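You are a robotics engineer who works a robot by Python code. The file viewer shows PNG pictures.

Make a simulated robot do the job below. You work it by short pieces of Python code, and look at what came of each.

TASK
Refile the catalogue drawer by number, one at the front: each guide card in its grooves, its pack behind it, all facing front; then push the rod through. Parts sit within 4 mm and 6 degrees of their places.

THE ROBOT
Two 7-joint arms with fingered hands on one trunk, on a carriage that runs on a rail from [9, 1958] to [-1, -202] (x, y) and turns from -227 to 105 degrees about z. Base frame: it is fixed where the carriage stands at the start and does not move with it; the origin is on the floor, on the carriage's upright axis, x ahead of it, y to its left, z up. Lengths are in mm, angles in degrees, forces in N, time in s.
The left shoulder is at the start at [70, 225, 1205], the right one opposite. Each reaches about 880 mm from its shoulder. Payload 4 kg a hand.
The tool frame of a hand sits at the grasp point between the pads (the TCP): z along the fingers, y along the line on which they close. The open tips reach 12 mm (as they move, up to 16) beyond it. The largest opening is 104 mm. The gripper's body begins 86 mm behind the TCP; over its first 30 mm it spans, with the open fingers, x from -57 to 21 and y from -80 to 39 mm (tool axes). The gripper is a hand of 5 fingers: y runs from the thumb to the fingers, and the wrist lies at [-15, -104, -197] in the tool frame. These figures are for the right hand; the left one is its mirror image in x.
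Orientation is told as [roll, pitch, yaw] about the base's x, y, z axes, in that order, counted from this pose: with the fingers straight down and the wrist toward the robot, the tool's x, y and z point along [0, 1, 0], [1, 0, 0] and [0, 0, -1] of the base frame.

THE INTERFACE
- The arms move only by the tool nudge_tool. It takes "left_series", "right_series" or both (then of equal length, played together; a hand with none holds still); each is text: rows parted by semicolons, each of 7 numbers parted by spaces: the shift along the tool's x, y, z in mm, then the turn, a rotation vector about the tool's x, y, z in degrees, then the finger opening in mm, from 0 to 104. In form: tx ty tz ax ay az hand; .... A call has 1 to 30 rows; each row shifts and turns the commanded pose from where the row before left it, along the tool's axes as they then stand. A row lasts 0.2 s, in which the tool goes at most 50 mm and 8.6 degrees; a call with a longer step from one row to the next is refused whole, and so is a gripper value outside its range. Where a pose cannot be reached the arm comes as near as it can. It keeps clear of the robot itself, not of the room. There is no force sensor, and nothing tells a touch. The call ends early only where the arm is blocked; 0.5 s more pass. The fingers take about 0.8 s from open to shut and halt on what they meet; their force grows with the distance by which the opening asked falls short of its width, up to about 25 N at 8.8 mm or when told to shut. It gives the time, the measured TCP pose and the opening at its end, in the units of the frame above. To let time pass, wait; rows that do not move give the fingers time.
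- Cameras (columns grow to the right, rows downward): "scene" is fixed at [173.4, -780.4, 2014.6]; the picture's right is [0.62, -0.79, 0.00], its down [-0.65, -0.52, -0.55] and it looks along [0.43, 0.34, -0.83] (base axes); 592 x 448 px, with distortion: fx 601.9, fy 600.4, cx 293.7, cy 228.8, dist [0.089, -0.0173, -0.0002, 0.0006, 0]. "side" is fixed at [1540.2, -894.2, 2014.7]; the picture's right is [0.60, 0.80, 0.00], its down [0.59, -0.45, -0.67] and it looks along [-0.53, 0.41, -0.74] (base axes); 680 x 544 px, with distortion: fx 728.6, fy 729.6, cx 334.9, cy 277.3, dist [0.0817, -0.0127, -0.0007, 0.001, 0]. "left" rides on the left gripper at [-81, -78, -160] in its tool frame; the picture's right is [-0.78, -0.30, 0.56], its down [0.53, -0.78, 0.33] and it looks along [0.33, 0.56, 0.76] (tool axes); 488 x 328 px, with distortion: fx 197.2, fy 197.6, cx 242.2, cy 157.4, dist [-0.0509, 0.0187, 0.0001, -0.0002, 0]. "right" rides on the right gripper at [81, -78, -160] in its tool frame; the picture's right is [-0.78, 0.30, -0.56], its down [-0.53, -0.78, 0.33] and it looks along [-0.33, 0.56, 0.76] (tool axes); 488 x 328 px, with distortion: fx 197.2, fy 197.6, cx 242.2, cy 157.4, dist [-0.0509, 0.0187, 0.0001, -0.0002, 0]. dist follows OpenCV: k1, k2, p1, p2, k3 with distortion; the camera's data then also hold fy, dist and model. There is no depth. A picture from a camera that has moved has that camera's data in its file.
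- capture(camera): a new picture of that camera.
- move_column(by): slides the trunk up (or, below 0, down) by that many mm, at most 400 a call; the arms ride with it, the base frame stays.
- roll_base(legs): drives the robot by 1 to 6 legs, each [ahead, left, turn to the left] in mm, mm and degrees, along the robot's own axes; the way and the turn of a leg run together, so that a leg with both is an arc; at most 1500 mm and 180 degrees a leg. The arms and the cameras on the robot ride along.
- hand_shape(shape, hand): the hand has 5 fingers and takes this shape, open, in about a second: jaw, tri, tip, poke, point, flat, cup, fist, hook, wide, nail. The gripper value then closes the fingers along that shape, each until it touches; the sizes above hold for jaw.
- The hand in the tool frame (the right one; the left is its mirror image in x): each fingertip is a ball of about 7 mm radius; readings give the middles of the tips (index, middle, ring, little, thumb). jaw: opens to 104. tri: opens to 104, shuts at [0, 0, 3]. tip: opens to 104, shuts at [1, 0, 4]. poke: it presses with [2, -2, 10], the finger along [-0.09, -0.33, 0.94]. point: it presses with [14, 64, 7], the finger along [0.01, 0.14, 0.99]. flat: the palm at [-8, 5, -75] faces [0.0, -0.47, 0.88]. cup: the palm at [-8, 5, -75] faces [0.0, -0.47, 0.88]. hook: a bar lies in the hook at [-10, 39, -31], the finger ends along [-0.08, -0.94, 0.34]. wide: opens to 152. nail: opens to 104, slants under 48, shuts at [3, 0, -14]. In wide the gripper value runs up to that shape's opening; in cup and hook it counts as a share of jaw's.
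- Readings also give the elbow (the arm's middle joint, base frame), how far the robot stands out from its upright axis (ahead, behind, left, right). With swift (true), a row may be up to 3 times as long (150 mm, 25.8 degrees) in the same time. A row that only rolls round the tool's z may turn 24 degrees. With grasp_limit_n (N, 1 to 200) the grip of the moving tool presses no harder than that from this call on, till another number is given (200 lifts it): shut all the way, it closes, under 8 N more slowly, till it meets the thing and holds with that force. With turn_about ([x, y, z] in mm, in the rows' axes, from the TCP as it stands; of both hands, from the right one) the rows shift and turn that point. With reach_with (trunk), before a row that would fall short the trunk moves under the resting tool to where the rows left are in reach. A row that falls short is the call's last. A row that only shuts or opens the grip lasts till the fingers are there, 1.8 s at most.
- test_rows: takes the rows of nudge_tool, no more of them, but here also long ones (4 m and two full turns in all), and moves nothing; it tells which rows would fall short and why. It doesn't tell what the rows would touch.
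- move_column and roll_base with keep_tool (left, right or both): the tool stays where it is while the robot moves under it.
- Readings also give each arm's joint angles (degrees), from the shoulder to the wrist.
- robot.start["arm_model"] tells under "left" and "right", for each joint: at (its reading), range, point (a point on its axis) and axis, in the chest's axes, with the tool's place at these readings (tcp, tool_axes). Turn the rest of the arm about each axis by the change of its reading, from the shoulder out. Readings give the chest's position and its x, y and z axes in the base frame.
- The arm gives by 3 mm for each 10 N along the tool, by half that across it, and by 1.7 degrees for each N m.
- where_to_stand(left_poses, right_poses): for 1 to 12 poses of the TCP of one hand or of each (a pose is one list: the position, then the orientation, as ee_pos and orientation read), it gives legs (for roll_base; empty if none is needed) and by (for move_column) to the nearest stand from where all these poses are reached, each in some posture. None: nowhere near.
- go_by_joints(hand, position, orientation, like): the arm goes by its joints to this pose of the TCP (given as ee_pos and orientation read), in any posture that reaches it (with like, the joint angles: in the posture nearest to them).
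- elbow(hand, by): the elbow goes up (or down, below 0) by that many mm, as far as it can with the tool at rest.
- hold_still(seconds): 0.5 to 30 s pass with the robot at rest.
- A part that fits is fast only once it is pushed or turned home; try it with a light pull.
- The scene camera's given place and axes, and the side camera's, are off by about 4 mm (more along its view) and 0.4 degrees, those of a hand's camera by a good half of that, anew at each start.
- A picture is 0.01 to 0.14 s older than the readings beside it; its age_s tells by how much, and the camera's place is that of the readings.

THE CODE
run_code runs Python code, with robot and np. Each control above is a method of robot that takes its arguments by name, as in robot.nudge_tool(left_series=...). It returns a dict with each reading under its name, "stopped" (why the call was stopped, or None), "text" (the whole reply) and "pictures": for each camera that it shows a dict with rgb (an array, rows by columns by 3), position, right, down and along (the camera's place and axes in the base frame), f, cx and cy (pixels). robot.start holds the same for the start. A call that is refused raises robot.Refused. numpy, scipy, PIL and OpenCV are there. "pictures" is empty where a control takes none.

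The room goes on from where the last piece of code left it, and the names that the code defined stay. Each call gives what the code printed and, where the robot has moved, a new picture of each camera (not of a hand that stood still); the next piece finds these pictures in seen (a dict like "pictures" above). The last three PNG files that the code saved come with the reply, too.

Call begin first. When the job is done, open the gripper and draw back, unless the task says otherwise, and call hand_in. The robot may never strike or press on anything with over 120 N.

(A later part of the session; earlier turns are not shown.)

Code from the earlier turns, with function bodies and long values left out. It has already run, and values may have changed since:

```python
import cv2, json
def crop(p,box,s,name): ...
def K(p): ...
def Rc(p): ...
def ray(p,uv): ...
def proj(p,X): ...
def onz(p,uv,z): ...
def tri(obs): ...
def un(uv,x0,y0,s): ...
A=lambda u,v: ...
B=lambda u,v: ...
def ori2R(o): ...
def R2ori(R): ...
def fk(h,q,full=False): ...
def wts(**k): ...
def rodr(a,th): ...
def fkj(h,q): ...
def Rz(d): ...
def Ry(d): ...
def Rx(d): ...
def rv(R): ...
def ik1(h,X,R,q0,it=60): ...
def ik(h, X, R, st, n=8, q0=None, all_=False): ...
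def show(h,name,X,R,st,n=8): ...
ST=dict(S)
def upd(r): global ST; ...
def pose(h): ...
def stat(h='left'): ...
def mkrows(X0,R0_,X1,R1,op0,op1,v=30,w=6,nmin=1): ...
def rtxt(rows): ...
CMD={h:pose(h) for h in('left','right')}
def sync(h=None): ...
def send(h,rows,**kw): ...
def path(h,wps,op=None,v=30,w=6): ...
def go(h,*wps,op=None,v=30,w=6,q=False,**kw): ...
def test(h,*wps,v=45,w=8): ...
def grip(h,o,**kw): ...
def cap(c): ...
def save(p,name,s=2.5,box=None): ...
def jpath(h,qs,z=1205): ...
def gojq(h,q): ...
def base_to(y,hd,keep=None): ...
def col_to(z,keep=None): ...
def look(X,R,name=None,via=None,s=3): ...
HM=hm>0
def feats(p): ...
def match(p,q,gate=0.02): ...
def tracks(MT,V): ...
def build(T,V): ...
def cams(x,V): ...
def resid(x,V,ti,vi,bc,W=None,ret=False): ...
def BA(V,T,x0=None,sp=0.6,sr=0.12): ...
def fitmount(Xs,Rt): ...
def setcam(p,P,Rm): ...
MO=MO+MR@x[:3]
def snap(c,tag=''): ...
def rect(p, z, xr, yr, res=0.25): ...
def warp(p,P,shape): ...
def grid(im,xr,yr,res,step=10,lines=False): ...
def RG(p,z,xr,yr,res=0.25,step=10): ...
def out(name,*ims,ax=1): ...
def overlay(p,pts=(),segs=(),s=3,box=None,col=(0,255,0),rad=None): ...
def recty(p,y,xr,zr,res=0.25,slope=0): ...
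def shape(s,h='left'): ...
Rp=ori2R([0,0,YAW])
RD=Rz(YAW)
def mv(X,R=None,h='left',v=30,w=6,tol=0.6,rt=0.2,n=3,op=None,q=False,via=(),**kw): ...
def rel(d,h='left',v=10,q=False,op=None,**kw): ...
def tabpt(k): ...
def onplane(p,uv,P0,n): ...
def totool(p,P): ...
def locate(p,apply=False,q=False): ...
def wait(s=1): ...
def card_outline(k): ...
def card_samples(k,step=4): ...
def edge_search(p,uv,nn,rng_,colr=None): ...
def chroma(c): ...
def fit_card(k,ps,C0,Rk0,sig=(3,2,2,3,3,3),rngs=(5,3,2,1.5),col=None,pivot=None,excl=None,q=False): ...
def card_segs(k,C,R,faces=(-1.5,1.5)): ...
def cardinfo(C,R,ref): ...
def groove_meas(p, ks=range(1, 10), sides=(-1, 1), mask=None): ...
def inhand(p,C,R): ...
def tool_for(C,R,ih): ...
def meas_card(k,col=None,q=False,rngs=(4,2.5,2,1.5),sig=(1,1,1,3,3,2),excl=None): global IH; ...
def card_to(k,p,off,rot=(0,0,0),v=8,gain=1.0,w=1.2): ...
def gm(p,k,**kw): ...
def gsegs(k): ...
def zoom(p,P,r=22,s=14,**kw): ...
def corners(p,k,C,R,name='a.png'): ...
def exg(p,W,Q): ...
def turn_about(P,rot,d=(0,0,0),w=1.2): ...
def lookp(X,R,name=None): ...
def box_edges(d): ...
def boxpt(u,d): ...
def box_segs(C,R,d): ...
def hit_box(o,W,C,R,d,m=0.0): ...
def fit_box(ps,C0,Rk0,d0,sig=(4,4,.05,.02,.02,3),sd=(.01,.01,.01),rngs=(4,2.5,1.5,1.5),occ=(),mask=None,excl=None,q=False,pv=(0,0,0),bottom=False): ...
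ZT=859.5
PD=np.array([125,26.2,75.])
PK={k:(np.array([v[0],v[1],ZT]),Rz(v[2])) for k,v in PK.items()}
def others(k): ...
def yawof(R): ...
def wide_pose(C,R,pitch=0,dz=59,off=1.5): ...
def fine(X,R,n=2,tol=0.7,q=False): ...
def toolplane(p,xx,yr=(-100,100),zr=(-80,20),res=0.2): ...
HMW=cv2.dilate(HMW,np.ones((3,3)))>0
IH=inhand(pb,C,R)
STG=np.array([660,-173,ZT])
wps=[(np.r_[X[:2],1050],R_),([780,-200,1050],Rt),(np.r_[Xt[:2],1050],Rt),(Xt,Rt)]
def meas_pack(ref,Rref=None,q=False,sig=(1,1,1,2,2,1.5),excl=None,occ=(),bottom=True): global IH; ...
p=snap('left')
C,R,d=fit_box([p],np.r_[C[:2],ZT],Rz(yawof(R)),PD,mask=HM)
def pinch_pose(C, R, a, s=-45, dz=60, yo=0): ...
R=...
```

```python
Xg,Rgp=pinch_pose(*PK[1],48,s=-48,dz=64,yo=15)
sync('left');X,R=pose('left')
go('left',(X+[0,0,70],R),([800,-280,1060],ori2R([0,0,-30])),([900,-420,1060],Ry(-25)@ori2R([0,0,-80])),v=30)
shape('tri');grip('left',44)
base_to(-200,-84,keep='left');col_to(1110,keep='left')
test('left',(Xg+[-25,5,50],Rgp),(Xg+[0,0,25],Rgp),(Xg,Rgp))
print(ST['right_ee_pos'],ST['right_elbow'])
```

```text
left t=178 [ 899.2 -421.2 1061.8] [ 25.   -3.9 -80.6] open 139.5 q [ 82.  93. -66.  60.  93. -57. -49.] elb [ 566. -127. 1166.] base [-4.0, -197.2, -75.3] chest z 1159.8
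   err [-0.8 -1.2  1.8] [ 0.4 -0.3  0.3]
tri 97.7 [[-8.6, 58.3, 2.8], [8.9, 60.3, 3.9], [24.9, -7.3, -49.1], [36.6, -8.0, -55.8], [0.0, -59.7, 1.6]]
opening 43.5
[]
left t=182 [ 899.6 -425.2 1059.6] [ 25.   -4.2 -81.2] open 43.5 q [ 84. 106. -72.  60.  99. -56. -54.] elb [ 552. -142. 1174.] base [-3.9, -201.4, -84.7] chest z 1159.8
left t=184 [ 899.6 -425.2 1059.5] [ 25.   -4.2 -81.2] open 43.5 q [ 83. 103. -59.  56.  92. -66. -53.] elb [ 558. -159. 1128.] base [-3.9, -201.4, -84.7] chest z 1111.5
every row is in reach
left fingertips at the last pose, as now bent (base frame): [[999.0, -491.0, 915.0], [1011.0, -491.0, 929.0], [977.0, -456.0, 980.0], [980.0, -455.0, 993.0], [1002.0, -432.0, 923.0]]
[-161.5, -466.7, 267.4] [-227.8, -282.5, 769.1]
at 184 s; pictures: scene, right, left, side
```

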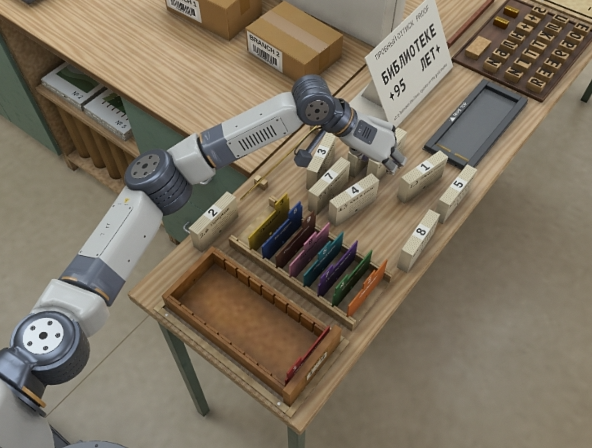

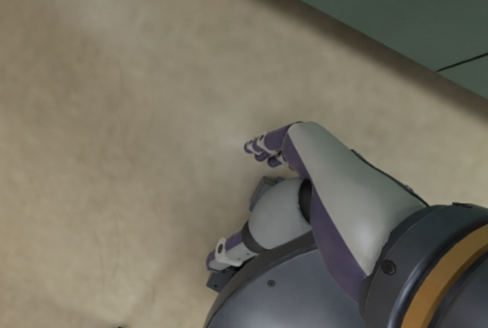

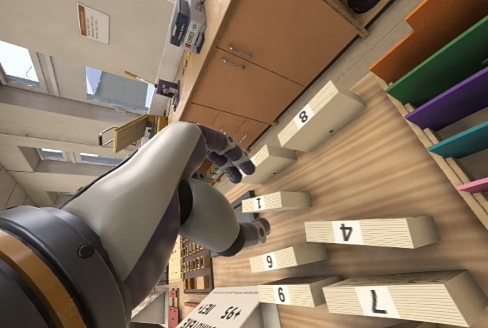

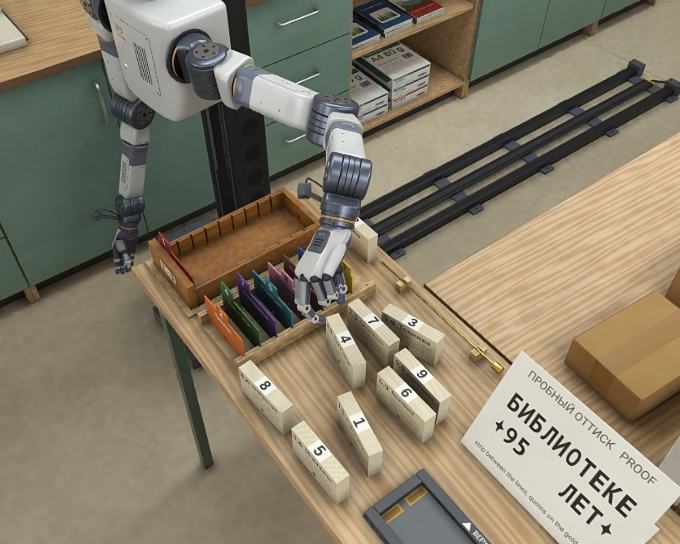

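```python
sync('left');go('left',(Xg+[-20,5,70],Rgp),(Xg+[0,0,25],Rgp,10),v=20);p=fine(Xg+[0,0,25],Rgp,n=1)
def views(P,name='b.png',r=70,s=5,segs=()):
    ims=[zoom(snap(c),P,r=r,s=s,segs=segs) for c in('side','scene')];out(name,*ims)
out('a.png',overlay(p,segs=box_segs(*PK[1],PD),s=3));views([930,-430,950])
```

```text
left t=186 [1001.9 -462.7  949.8] [ 48.3   0.2 -88. ] open 43.5 q [ 79.  91. -85.  34. 119. -32. -91.] elb [ 571. -228. 1110.] base [-3.9, -201.4, -84.7] chest z 1111.6
   err [1.  0.1 1.3] [ 0.2 -0.3  0.1]
left t=189 [1000.2 -461.5  949.8] [ 47.8   0.  -88. ] open 43.5 q [ 79.  91. -86.  35. 120. -32. -91.] elb [ 568. -228. 1111.] base [-3.9, -201.4, -84.7] chest z 1111.6
   vis err [-0.4  0.3  0.4] [-0.18, 0.28, 0.03]
at 189 s; pictures: scene, left, side, a.png, b.png
```

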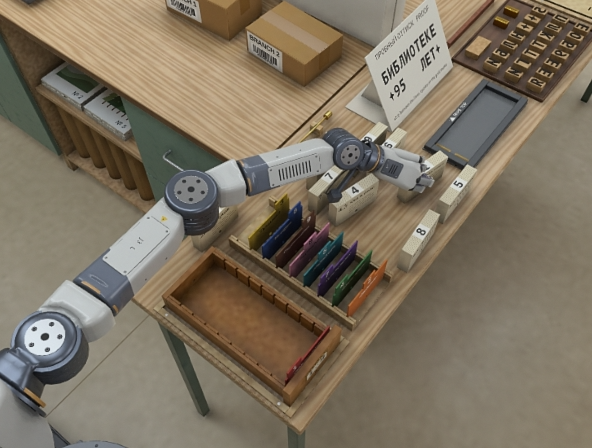

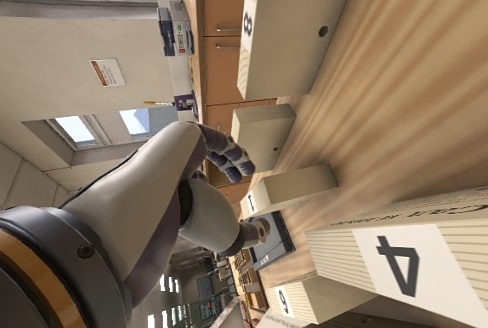

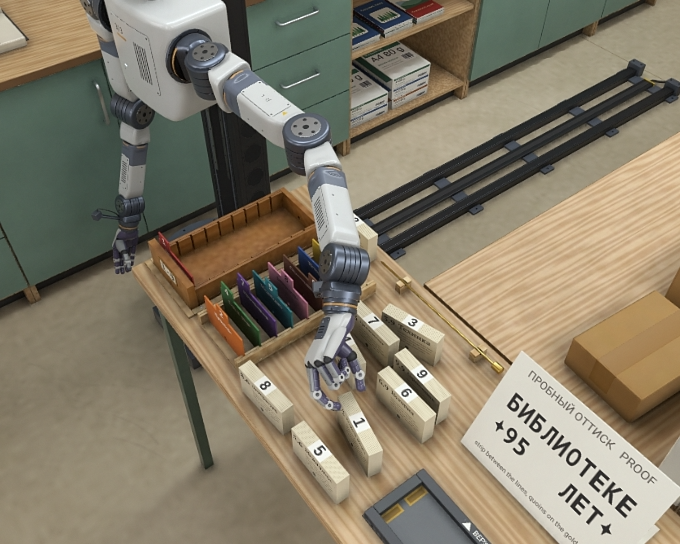

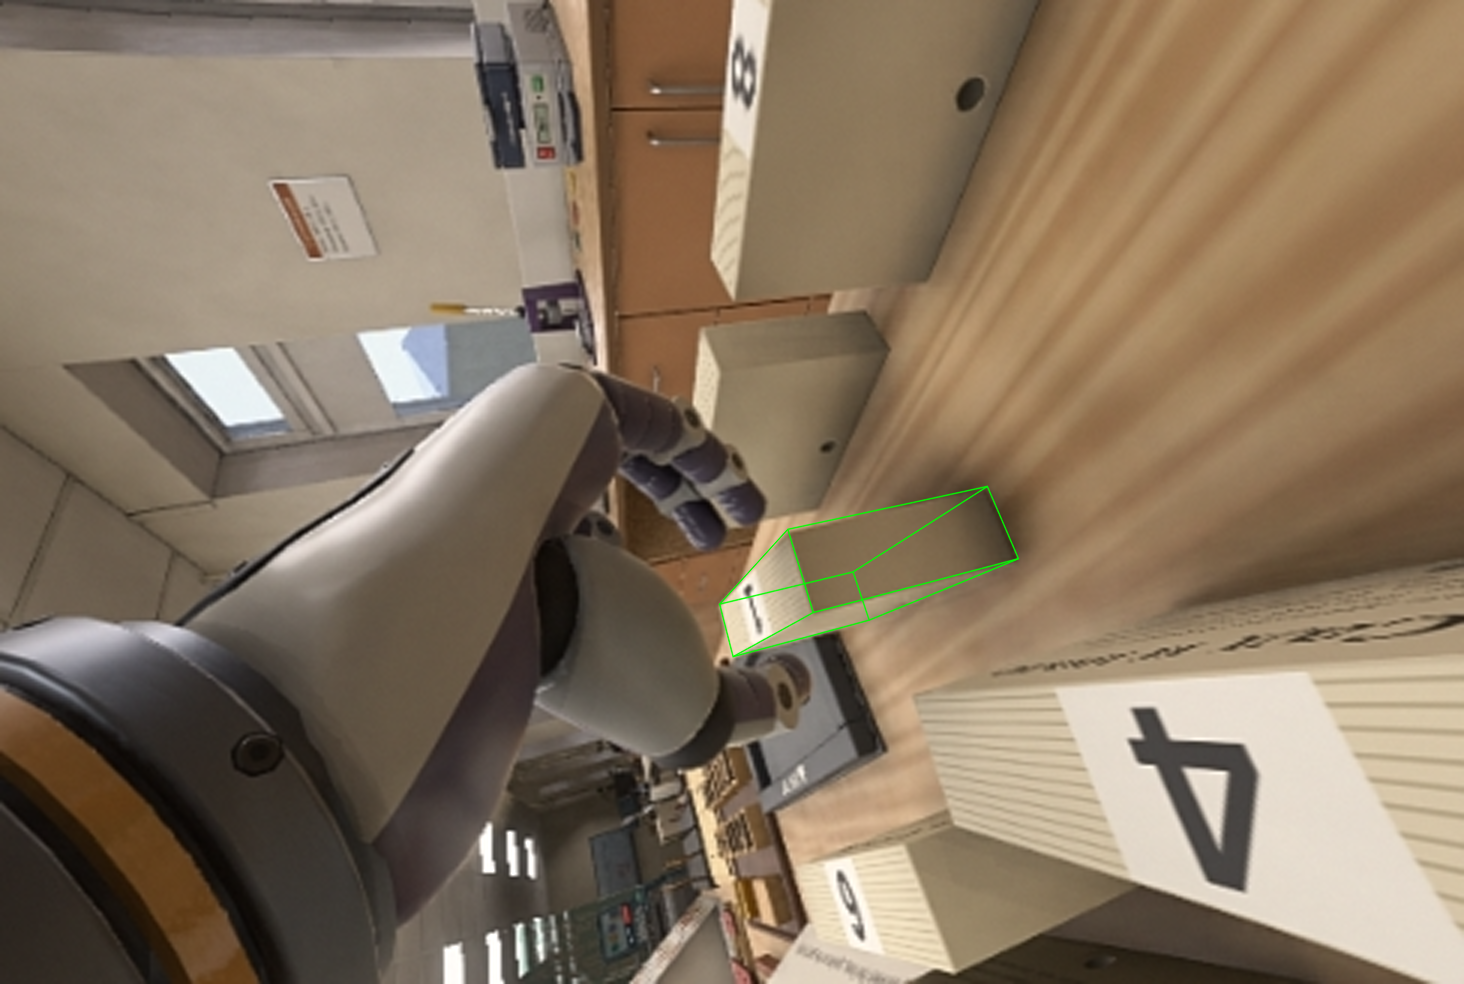

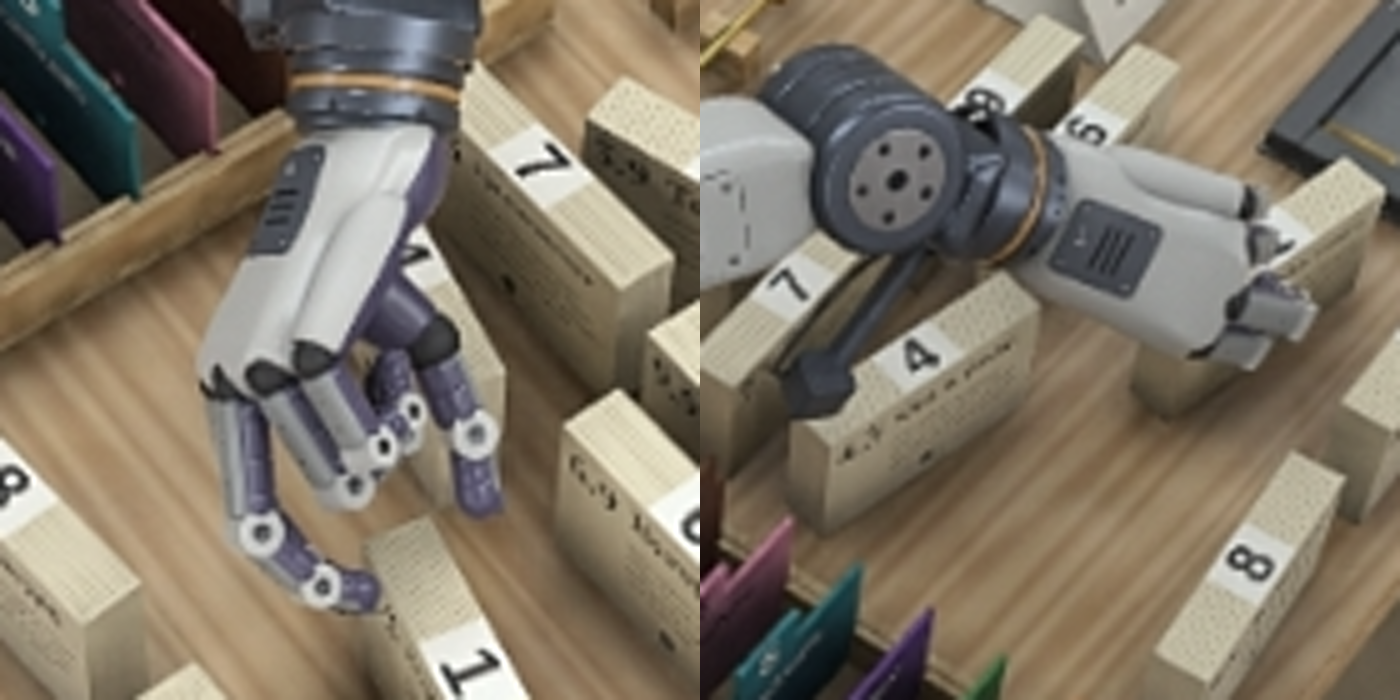

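```python
CMD['left']=(p['X'],p['R']);go('left',(Xg+[0,-1.3,0],Rgp),v=5,q=True);p=fine(Xg+[0,-1.3,0],Rgp,n=1)
a=overlay(p,segs=box_segs(*PK[1],PD),s=4,box=(190,110,370,270))
grip('left',28,grasp_limit_n=22);grip('left',10);wait(0.6);print(ST['left_opening'],ST['left_fingertips'])
pa=snap('left');locate(pa,True)
out('a.png',a,overlay(pa,segs=box_segs(*PK[1],PD),s=4,box=(190,110,370,270)));views([980,-450,930],segs=box_segs(*PK[1],PD)+box_segs(*PK[4],PD))
```

```text
left t=193 [1001.9 -464.   923.3] [ 48.1   0.2 -87.9] open 43.5 q [ 75.  90. -90.  33. 131. -29. -97.] elb [ 571. -238. 1106.] base [-3.9, -201.4, -84.7] chest z 1111.6
   vis err [0.7 0.1 0.3] [0.14, -0.16, 0.06]
opening 26.9
opening 23.3
22.7 [[-8.7, 18.0, 3.8], [9.1, 19.7, 2.3], [25.2, -2.8, -66.3], [36.9, -4.6, -70.0], [-0.3, -17.2, 2.3]]
  loc n=34 near=0 TCP [1001.1, -465.09, 923.77] reading [1001.8, -464.3, 923.4] drot [-0.06, -0.15, -0.05] sig [0.66, 0.22, 0.56, 0.03, 0.07, 0.03]
at 196 s; pictures: scene, left, side, a.png, b.png
```

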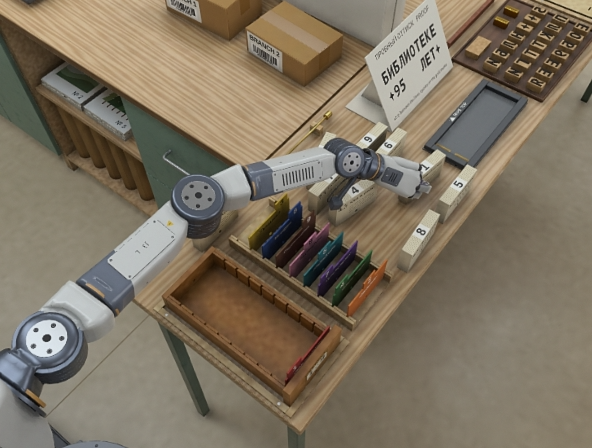

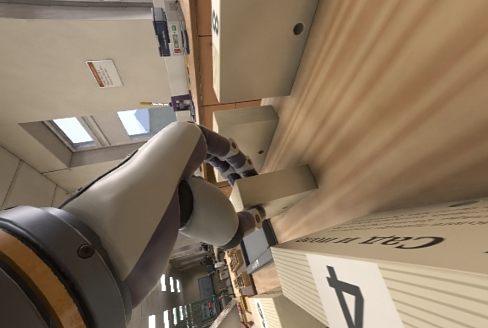

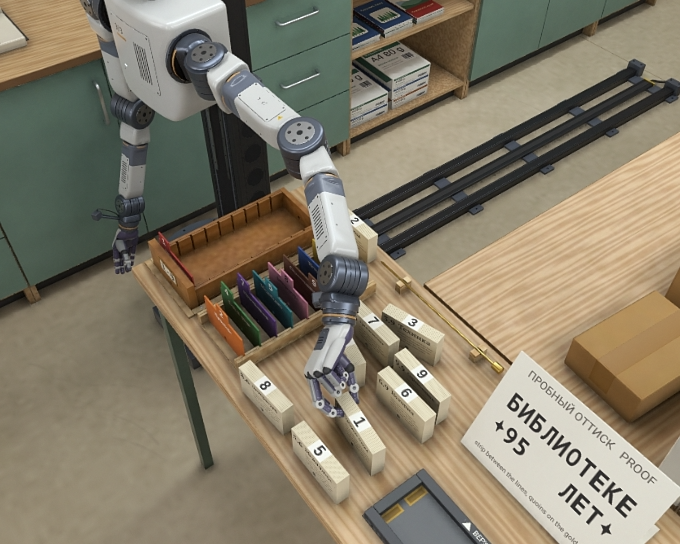

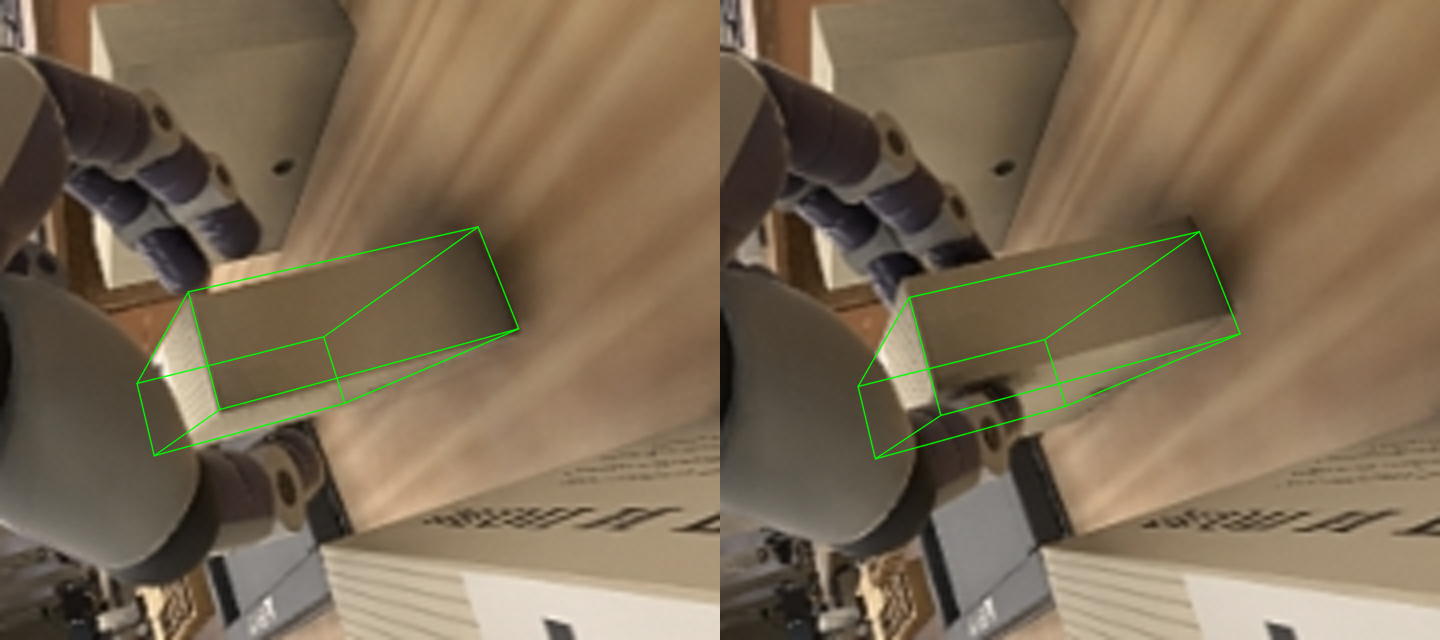

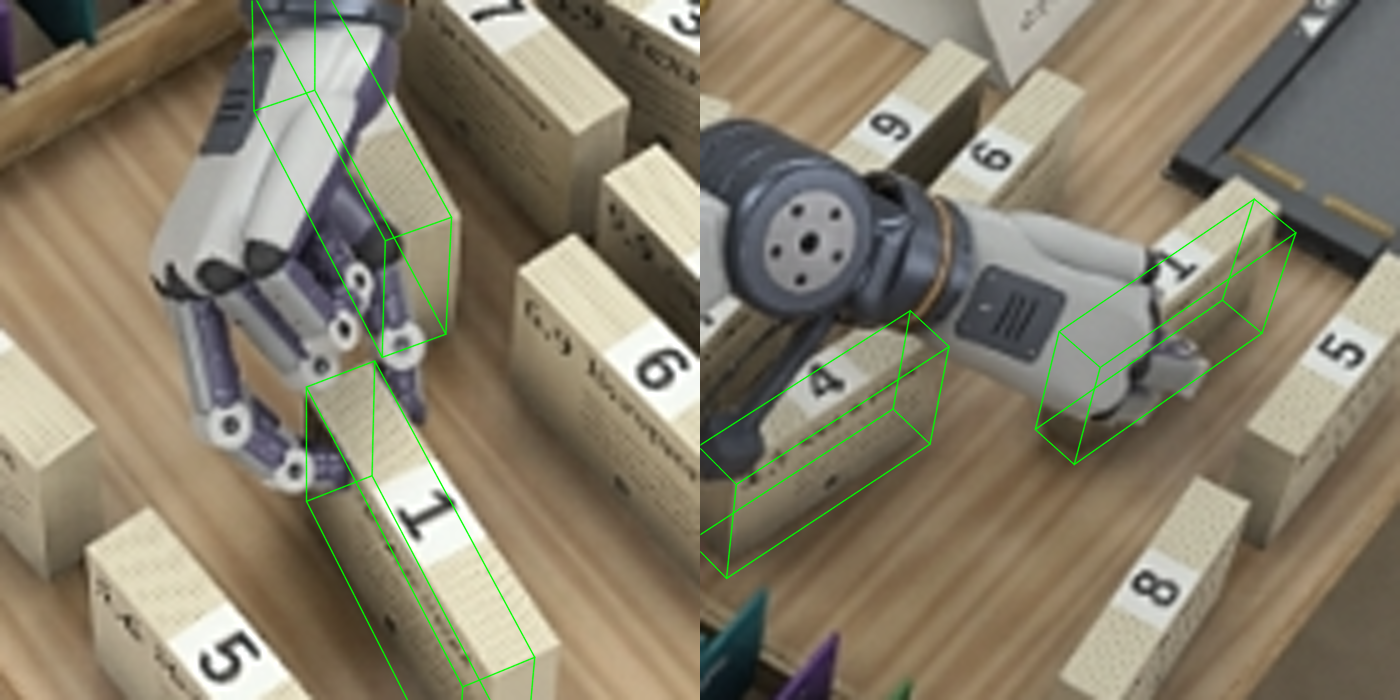

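```python
X0,R0_=CMD['left']
def hp(d,da,yaw=0): return (X0+np.array(d,float),Rz(yaw)@Ry(da)@R0_)
for w in [hp([-25,0,1.5],4),hp([-55,1,1.5],9),hp([-115,4,1.5],15)]: print(w[0]+w[1]@MO,w[0]+w[1]@[15,-104,-197])
test('left',hp([-25,0,1.5],4),hp([-55,1,1.5],9),hp([-115,4,1.5],15))
go('left',hp([-25,0,1.5],4),hp([-55,1,1.5],9),v=5);wait(0.5);print(ST['left_opening'],ST['left_fingertips'])
save(snap('left'),'a.png',2.5);views([940,-450,930])
```

```text
[ 807.7 -395.7  984.6] [ 846.6 -364.6 1077.4]
[ 783.5 -394.7  999.1] [ 830.4 -363.6 1088.1]
[ 732.2 -391.7 1015.6] [ 788.  -360.6 1099.3]
every row is in reach
left fingertips at the last pose, as now bent (base frame): [[883.0, -477.0, 916.0], [898.0, -478.0, 927.0], [873.0, -456.0, 994.0], [881.0, -454.0, 1004.0], [888.0, -441.0, 923.0]]
left t=198 [ 949.3 -461.8  923.1] [ 39.2   0.5 -88.5] open 22.2 q [ 74.  98. -84.  50. 115. -34. -75.] elb [ 568. -190. 1119.] base [-3.9, -201.4, -84.7] chest z 1111.6
   err [ 3.4  1.3 -1.9] [ 0.2 -0.2 -0.3]
22.2 [[-9.2, 17.1, 4.4], [9.0, 18.4, 2.5], [25.2, -2.8, -66.3], [36.9, -4.6, -70.0], [-1.4, -17.9, 1.8]]
at 199 s; pictures: scene, left, side, a.png, b.png
```

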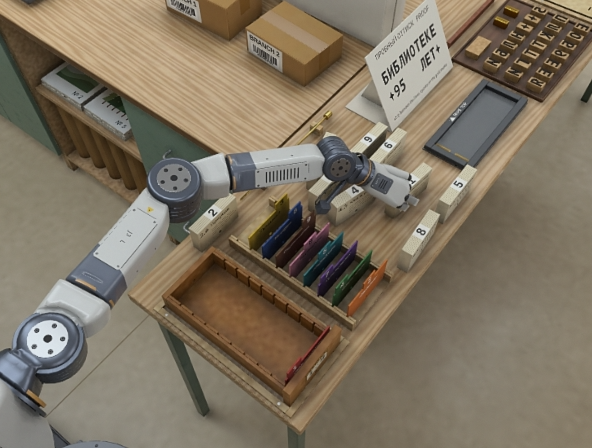

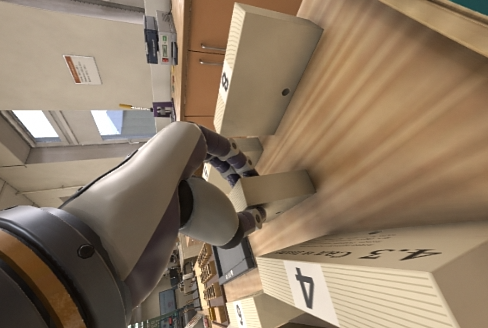

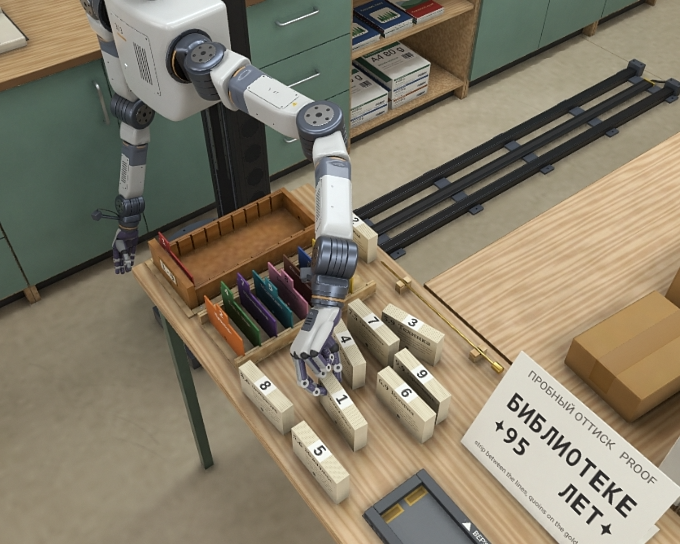

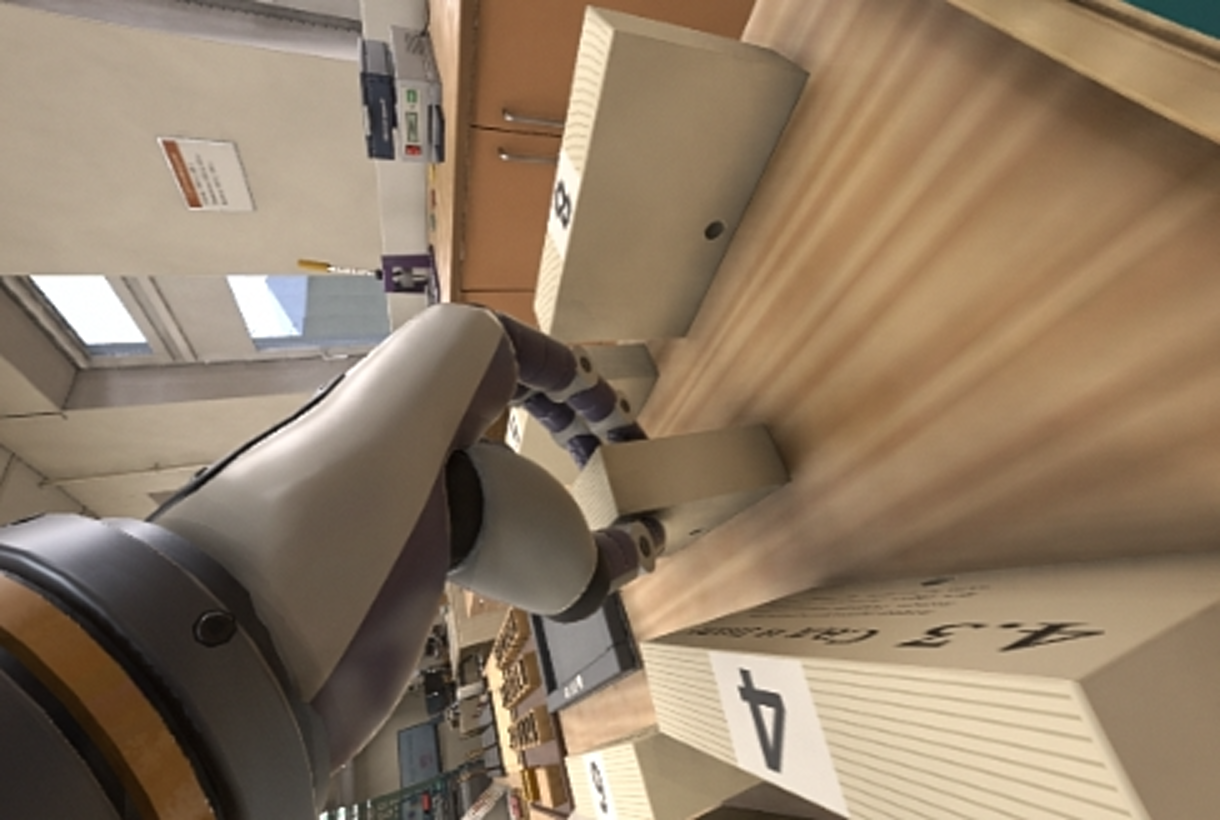

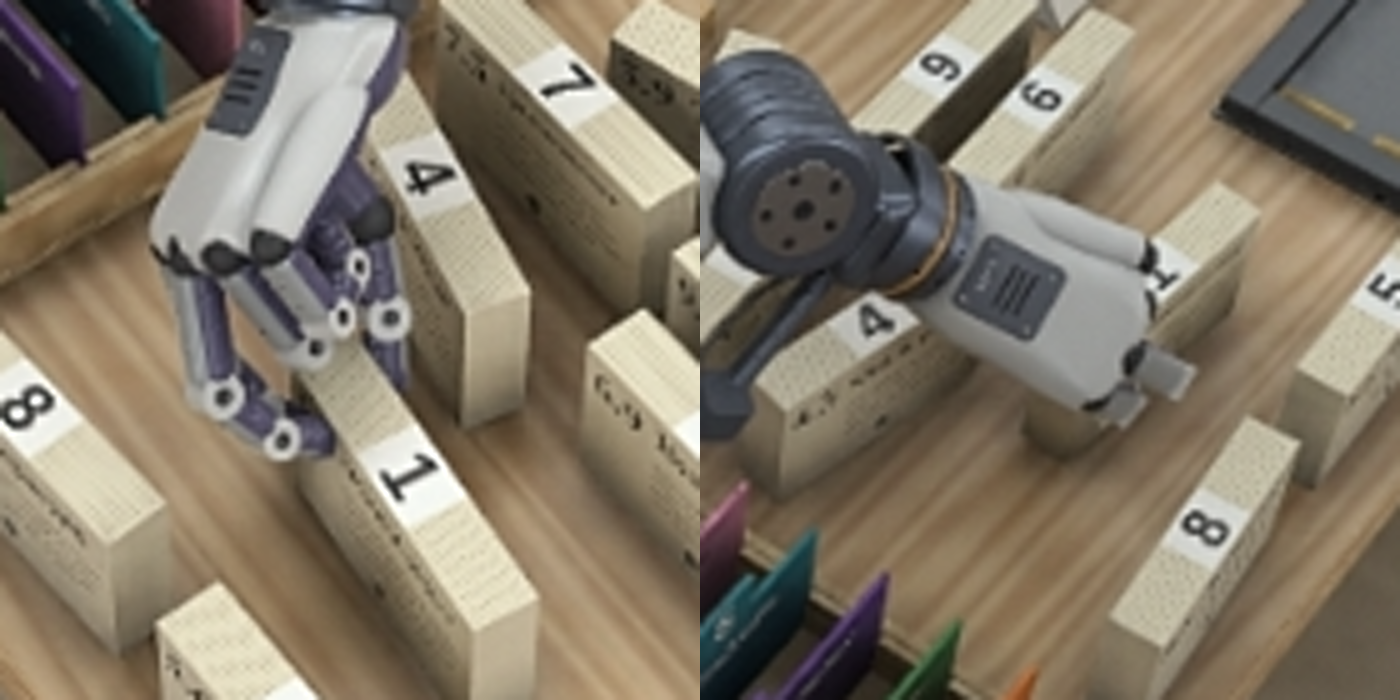

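```python
go('left',hp([-125,-6,1.5],12),v=7);wait(0.7);print(ST['left_opening'],ST['left_fingertips'])
grip('left',28);grip('left',46);wait(0.5)
rel([0,0,30],v=6,q=True)
X,R=CMD['left'];go('left',(X+[0,0,40],R),([930,-420,1020],ori2R([0,0,-8])),v=20);wait(0.7)
p=snap('left');locate(p,True);out('a.png',RG(p,934.5,(810,1140),(-590,-350),0.3,20));views([940,-450,930])
```

```text
left t=202 [ 879.2 -468.2  924.1] [ 36.3   0.6 -88.3] open 22.1 q [ 70. 107. -82.  73.  99. -32. -51.] elb [ 553. -139. 1142.] base [-3.9, -201.4, -84.7] chest z 1111.6
   err [ 3.3  1.9 -0.9] [ 0.2 -0.3 -0.1]
22.2 [[-9.2, 17.1, 4.4], [8.3, 18.8, 3.7], [25.2, -2.8, -66.3], [36.9, -4.6, -70.0], [-1.4, -17.9, 1.8]]
opening 28.3
opening 46.4
left t=211 [ 932.4 -417.6 1019.5] [ 0.1  0.1 -8.2] open 46.4 q [ 66.  90. -38.  44.  54. -76.  26.] elb [ 568. -230. 1121.] base [-3.9, -201.4, -84.7] chest z 1111.6
   err [ 2.4  2.4 -0.5] [ 0.1  0.1 -0.2]
  loc n=56 near=0 TCP [932.15, -418.45, 1018.43] reading [932.5, -418.0, 1019.4] drot [-0.0, 0.09, -0.03] sig [0.46, 0.48, 0.54, 0.04, 0.05, 0.05]
at 211 s; pictures: scene, left, side, a.png, b.png
```

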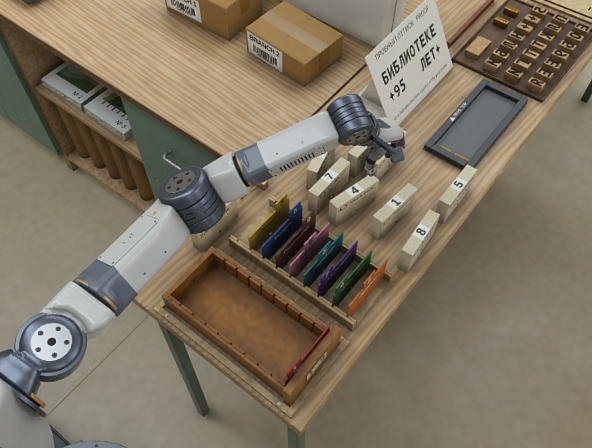

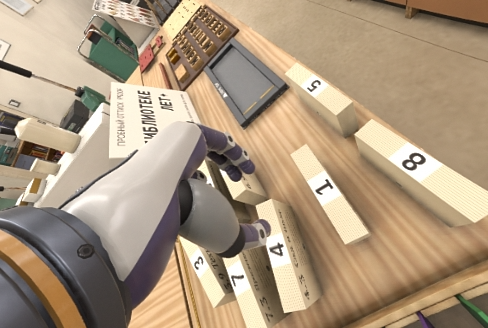

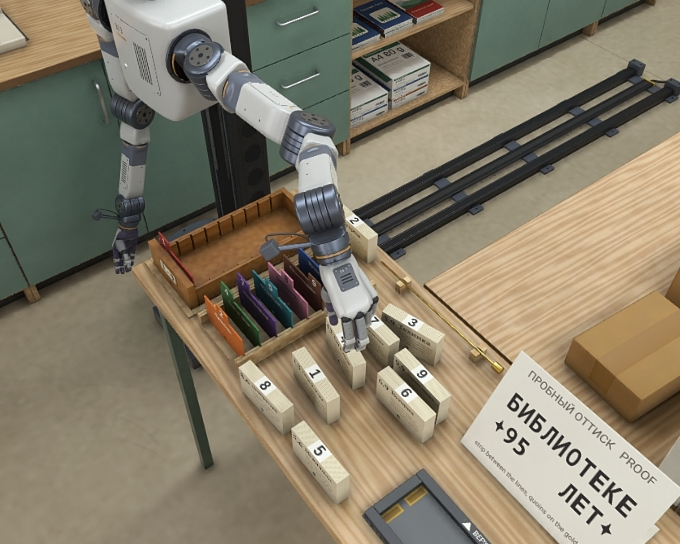

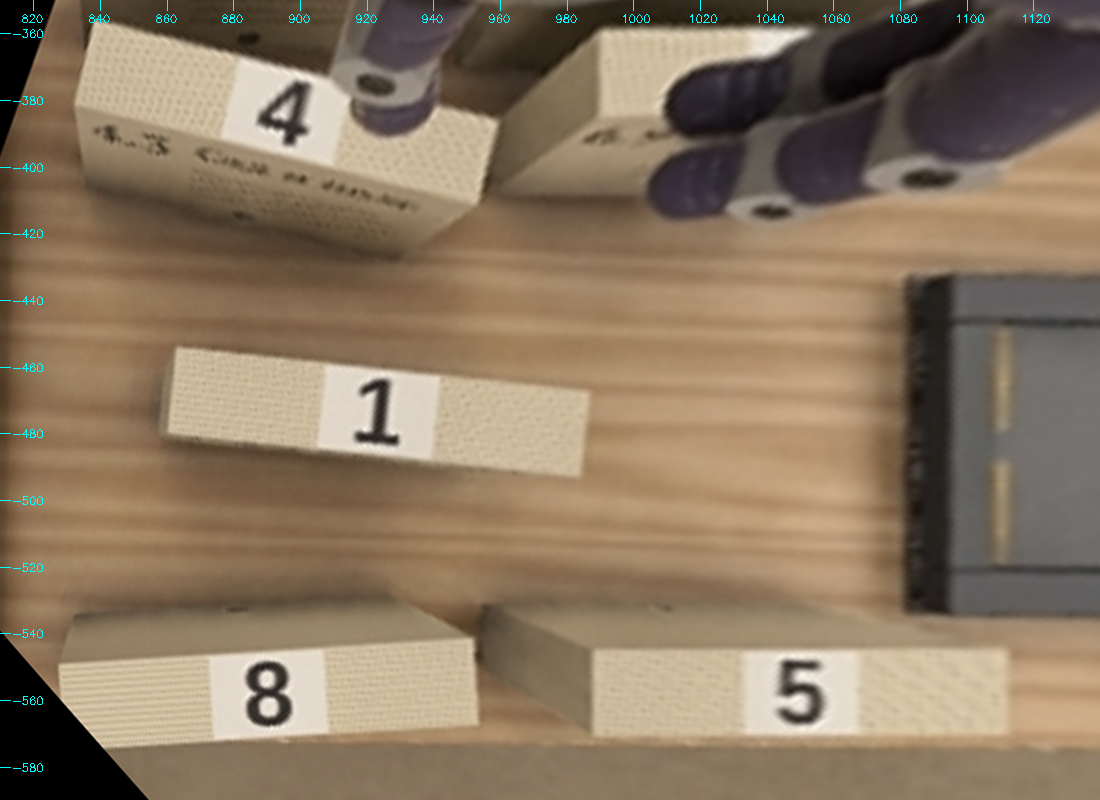

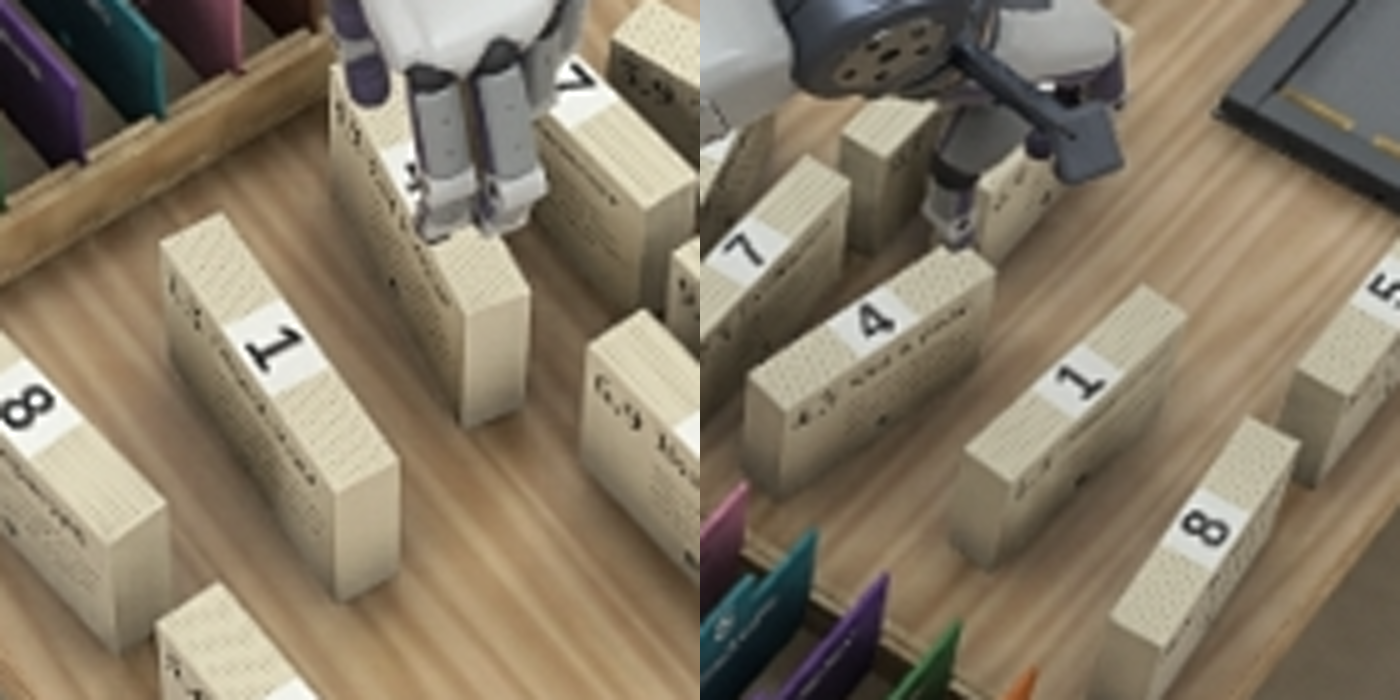

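```python
HMO=np.zeros((328,488),np.uint8)
pl=[(0,200),(57,200),(170,115),(203,113),(222,113),(237,130),(236,142),(226,150),(215,158),(212,170),(222,190),(234,210),(244,227),(268,253),(278,260),(292,288),(290,306),(268,306),(240,292),(222,274),(200,258),(181,240),(137,313),(133,328),(0,328)]
cv2.fillPoly(HMO,[np.array(pl,np.int32)],255);HMO=cv2.dilate(HMO,np.ones((3,3)))>0
def refit(k,p,mask,q=False,rngs=(4,2.5,1.5,1.5),sig=(3,3,.3,.02,.02,2)):
    C,R,d=fit_box([p],*PK[k],PD,mask=mask,occ=others(k),q=q,rngs=rngs,sig=sig);PK[k]=(np.r_[C[:2],ZT],Rz(yawof(R)));return C,R
def pick_pack(k,dz=61.5,op=138,via=(),pitch=0):
    global IH
    if ST['left_shape']!='wide': shape('wide')
    grip('left',op)
    X,R=wide_pose(*PK[k],dz=dz,pitch=pitch);sync('left')
    r=go('left',*via,(X+[0,0,85],R),(X+[0,0,30],R,12),v=25,q=True)
    if r.get('stopped') or np.linalg.norm(pose('left')[0]-X-[0,0,30])>6: stat();raise RuntimeError('approach')
    for h in (30,0,0):
        wait(0.9);p=snap('left');locate(p,True,q=True);refit(k,p,HMO,q=True);X,R=wide_pose(*PK[k],dz=dz,pitch=pitch)
        e=p['X']-X-[0,0,h];print('  approach err',e.round(1),np.degrees(rv(p['R']@R.T)).round(1))
        if np.linalg.norm(e)>6: raise RuntimeError('large')
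        if h==0 and np.abs(e).max()<1: break
        CMD['left']=(p['X'],p['R']);go('left',(X,R),v=7,q=True)
    grip('left',112,grasp_limit_n=16);wait(0.5)
    rel([0,0,16],v=4,q=True);wait(0.8);IH=(np.array([2.3,1.5,dz+3]) ,R.T@PK[k][1])
    p,C,Rr=meas_pack(PK[k][0],PK[k][1],sig=(2,2,2,2,2,2));print(ST['left_fingertips']);stat()
    out('a.png',overlay(p,segs=box_segs(C,Rr,PD),s=3,box=(150,70,420,328)));return p,C,Rr
PK[1]=(np.array([923.5,-473.5,ZT]),Rz(-6));refit(1,p,HM)
p,C,R=pick_pack(1)
```

```text
box [ 923.3 -473.6  859.5] rot [0.0, -0.0, -6.14] d [125.   26.2  75. ] sd [0.26, 0.08, 0.3, 0.02, 0.02, 0.11] n [37] med [0.06]
wide 148.9 [[-5.9, 81.4, -13.0], [10.9, 81.1, -11.7], [28.6, 72.7, -10.5], [46.7, 70.4, -29.0], [0.5, -82.5, -14.8]]
opening 138.6
  approach err [-1.5 -0.8  1. ] [ 0.1  0.1 -0.4]
  approach err [-0.2 -1.1 -1. ] [-0.3 -0.2  0.6]
  approach err [0.  0.4 0. ] [0.1 0.1 0.1]
opening 119.8
  loc n=42 near=1 TCP [924.7, -474.98, 937.4] reading [924.8, -474.7, 938.0] drot [0.04, 0.12, -0.1] sig [0.46, 0.64, 0.57, 0.05, 0.05, 0.05]
  box [ 926.4 -472.2  871.9] rot [1.44, -0.18, -6.26] d [125.   26.2  75. ] sd [0.19, 0.23, 0.55, 0.11, 0.36, 0.13] n [90] med [0.14]
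  pack off [2.26, 1.93, 12.37] rot [1.44, -0.1, 0.01] IH [ 2.8  1.5 65.5] open 118.8
[[-7.2, 68.6, -3.3], [11.4, 67.2, 0.3], [27.6, 60.0, -0.6], [43.5, 58.4, -19.1], [0.1, -68.3, -3.8]]
left t=224 [ 924.8 -474.7  938. ] [ 0.1  0.  -6.1] open 118.8 q [ 53.  86. -40.  44.  57. -67.  38.] elb [ 570. -254. 1098.] base [-3.9, -201.4, -84.7] chest z 1110.3
at 224 s; pictures: scene, left, side, a.png
```

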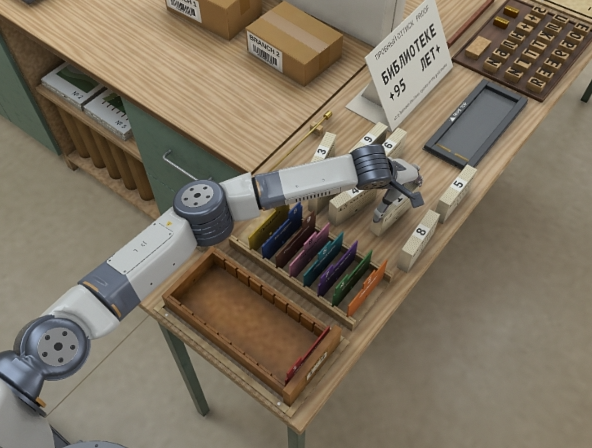

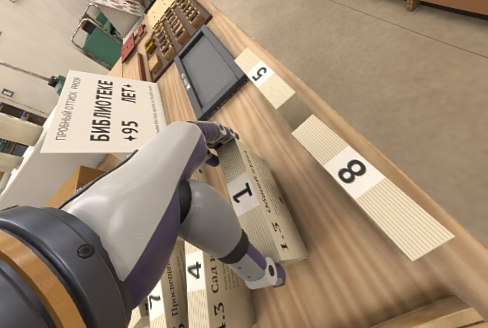

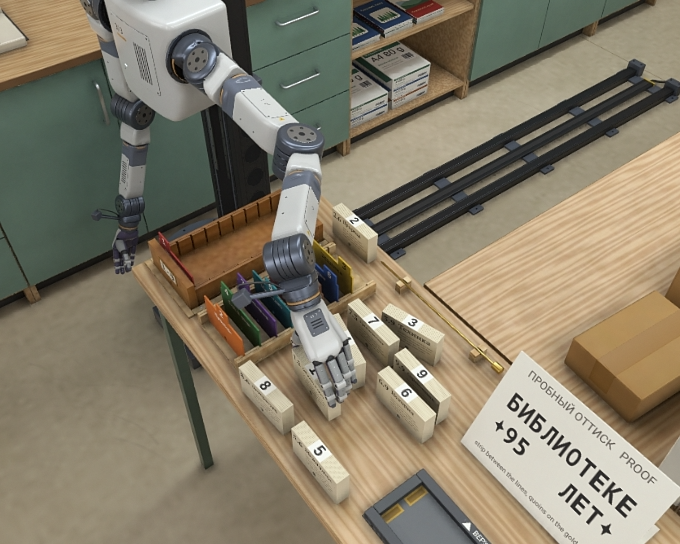

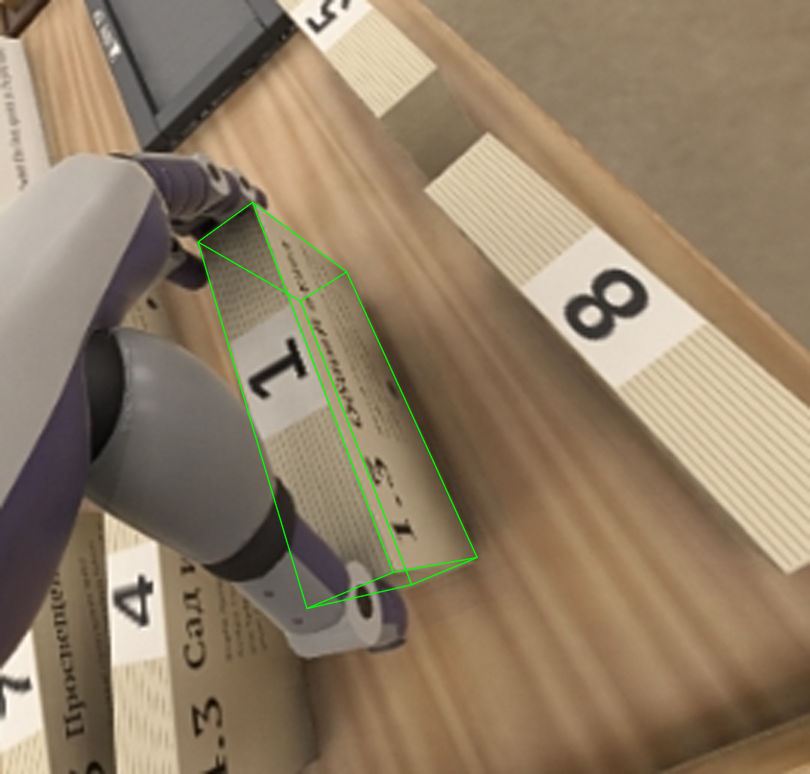

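```python
X,R=CMD['left'];go('left',(np.r_[X[:2],1050],R,15),([790,-430,1050],Rp),v=22)
q0=np.array(ST['left_joint angles'])
for st in [(-200,-84,1250),(-200,-60,1250),(-200,-45,1205),(-200,-45,1290),(-200,-30,1290),(-200,-60,1320)]:
    for X in [[523,-510,1050],[523,-517,930],[524,-380,930],[525,-245,930],[525,-245,1050]]:
        o=ik('left',X,Rp,st,n=1,q0=np.array([65,60,-60,110,50,-90,80.]));print(st,X,'FAIL' if o[0] else 'm %.0f'%-o[1],o[2].round(0),o[4].round(0))
```

```text
left t=228 [ 789.1 -429.5 1048.4] [ 0.1  0.1 -0.2] open 117.6 q [ 68. 108. -53.  88.  62. -91.  62.] elb [ 547. -140. 1154.] base [-3.9, -201.4, -84.7] chest z 1110.1
   err [-0.9  0.5 -1.6] [0.1 0.1 0.2]
(-200, -84, 1250) [523, -510, 1050] m 10 [  46.   94.  -48.  131.   59. -105.  118.] [ 570. -212. 1267.]
(-200, -84, 1250) [523, -517, 930] m 19 [ 41.  87. -64. 125.  44. -94. 127.] [ 571. -239. 1231.]
(-200, -84, 1250) [524, -380, 930] m 2 [ 42. 110. -85. 142.  34. -78. 137.] [ 548. -147. 1324.]
(-200, -84, 1250) [525, -245, 930] FAIL [  51.  134. -116.  143.   11.  -60.  136.] [ 468.  -41. 1384.]
(-200, -84, 1250) [525, -245, 1050] FAIL [ 59. 146. -90. 143.  49. -60. 102.] [ 412.    7. 1389.]
(-200, -60, 1250) [523, -510, 1050] m 13 [  99.   52. -102.  114.   61. -102.  118.] [ 563. -210. 1281.]
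(-200, -60, 1250) [523, -517, 930] m 15 [  71.   50.  -87.  108.   42. -100.  118.] [ 555. -215. 1174.]
(-200, -60, 1250) [524, -380, 930] m 13 [  53.   72.  -75.  131.   36. -100.  118.] [ 555.  -78. 1178.]
(-200, -60, 1250) [525, -245, 930] FAIL [ 34.  99. -72. 143.  28. -81. 124.] [ 515.   34. 1283.]
(-200, -60, 1250) [525, -245, 1050] FAIL [ 44. 113. -53. 143.  56. -83. 110.] [ 468.   76. 1344.]
(-200, -45, 1205) [523, -510, 1050] m 19 [ 107.   29. -104.   99.   69.  -96.  113.] [ 522. -194. 1288.]
(-200, -45, 1205) [523, -517, 930] m 17 [ 84.  29. -95.  97.  50. -98. 113.] [ 528. -203. 1172.]
(-200, -45, 1205) [524, -380, 930] m 14 [  80.   51.  -93.  122.   45. -101.  115.] [ 546.  -72. 1163.]
(-200, -45, 1205) [525, -245, 930] m 4 [ 56.  76. -72. 140.  38. -97. 106.] [ 499.   80. 1155.]
(-200, -45, 1205) [525, -245, 1050] m 3 [  90.   78.  -80.  141.   62. -106.  101.] [ 505.   78. 1209.]
(-200, -45, 1290) [523, -510, 1050] m 18 [ 91.  30. -99.  99.  56. -97. 114.] [ 532. -198. 1294.]
(-200, -45, 1290) [523, -517, 930] m 18 [ 66.  27. -85.  91.  34. -97. 109.] [ 508. -196. 1166.]
(-200, -45, 1290) [524, -380, 930] m 16 [ 58.  49. -82. 116.  30. -99. 111.] [ 524.  -64. 1165.]
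(-200, -45, 1290) [525, -245, 930] m 11 [ 38.  72. -69. 133.  24. -91. 109.] [ 491.   76. 1197.]
(-200, -45, 1290) [525, -245, 1050] m 3 [  65.   78.  -73.  141.   45. -100.  105.] [ 501.   81. 1256.]
(-200, -30, 1290) [523, -510, 1050] m 21 [ 89.   9. -96.  84.  54. -94. 105.] [ 483. -182. 1281.]
(-200, -30, 1290) [523, -517, 930] m 23 [ 67.   6. -85.  75.  30. -92.  99.] [ 451. -184. 1156.]
(-200, -30, 1290) [524, -380, 930] m 19 [ 64.  29. -86. 104.  29. -96. 104.] [ 485.  -52. 1154.]
(-200, -30, 1290) [525, -245, 930] m 21 [ 52.  51. -78. 123.  24. -93.  99.] [ 457.   88. 1153.]
(-200, -30, 1290) [525, -245, 1050] m 14 [ 83.  54. -91. 130.  47. -97. 104.] [ 489.   83. 1263.]
(-200, -60, 1320) [523, -510, 1050] m 13 [  82.   52.  -93.  112.   50. -102.  119.] [ 563. -211. 1289.]
(-200, -60, 1320) [523, -517, 930] m 17 [ 55.  47. -78. 103.  31. -98. 115.] [ 536. -208. 1182.]
(-200, -60, 1320) [524, -380, 930] m 20 [ 38.  67. -69. 124.  25. -95. 118.] [ 543.  -79. 1206.]
(-200, -60, 1320) [525, -245, 930] m 8 [ 23.  91. -72. 136.  17. -79. 130.] [ 530.   12. 1308.]
(-200, -60, 1320) [525, -245, 1050] FAIL [ 40. 105. -67. 143.  38. -82. 119.] [ 497.   54. 1381.]
at 228 s; pictures: scene, left, side
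```

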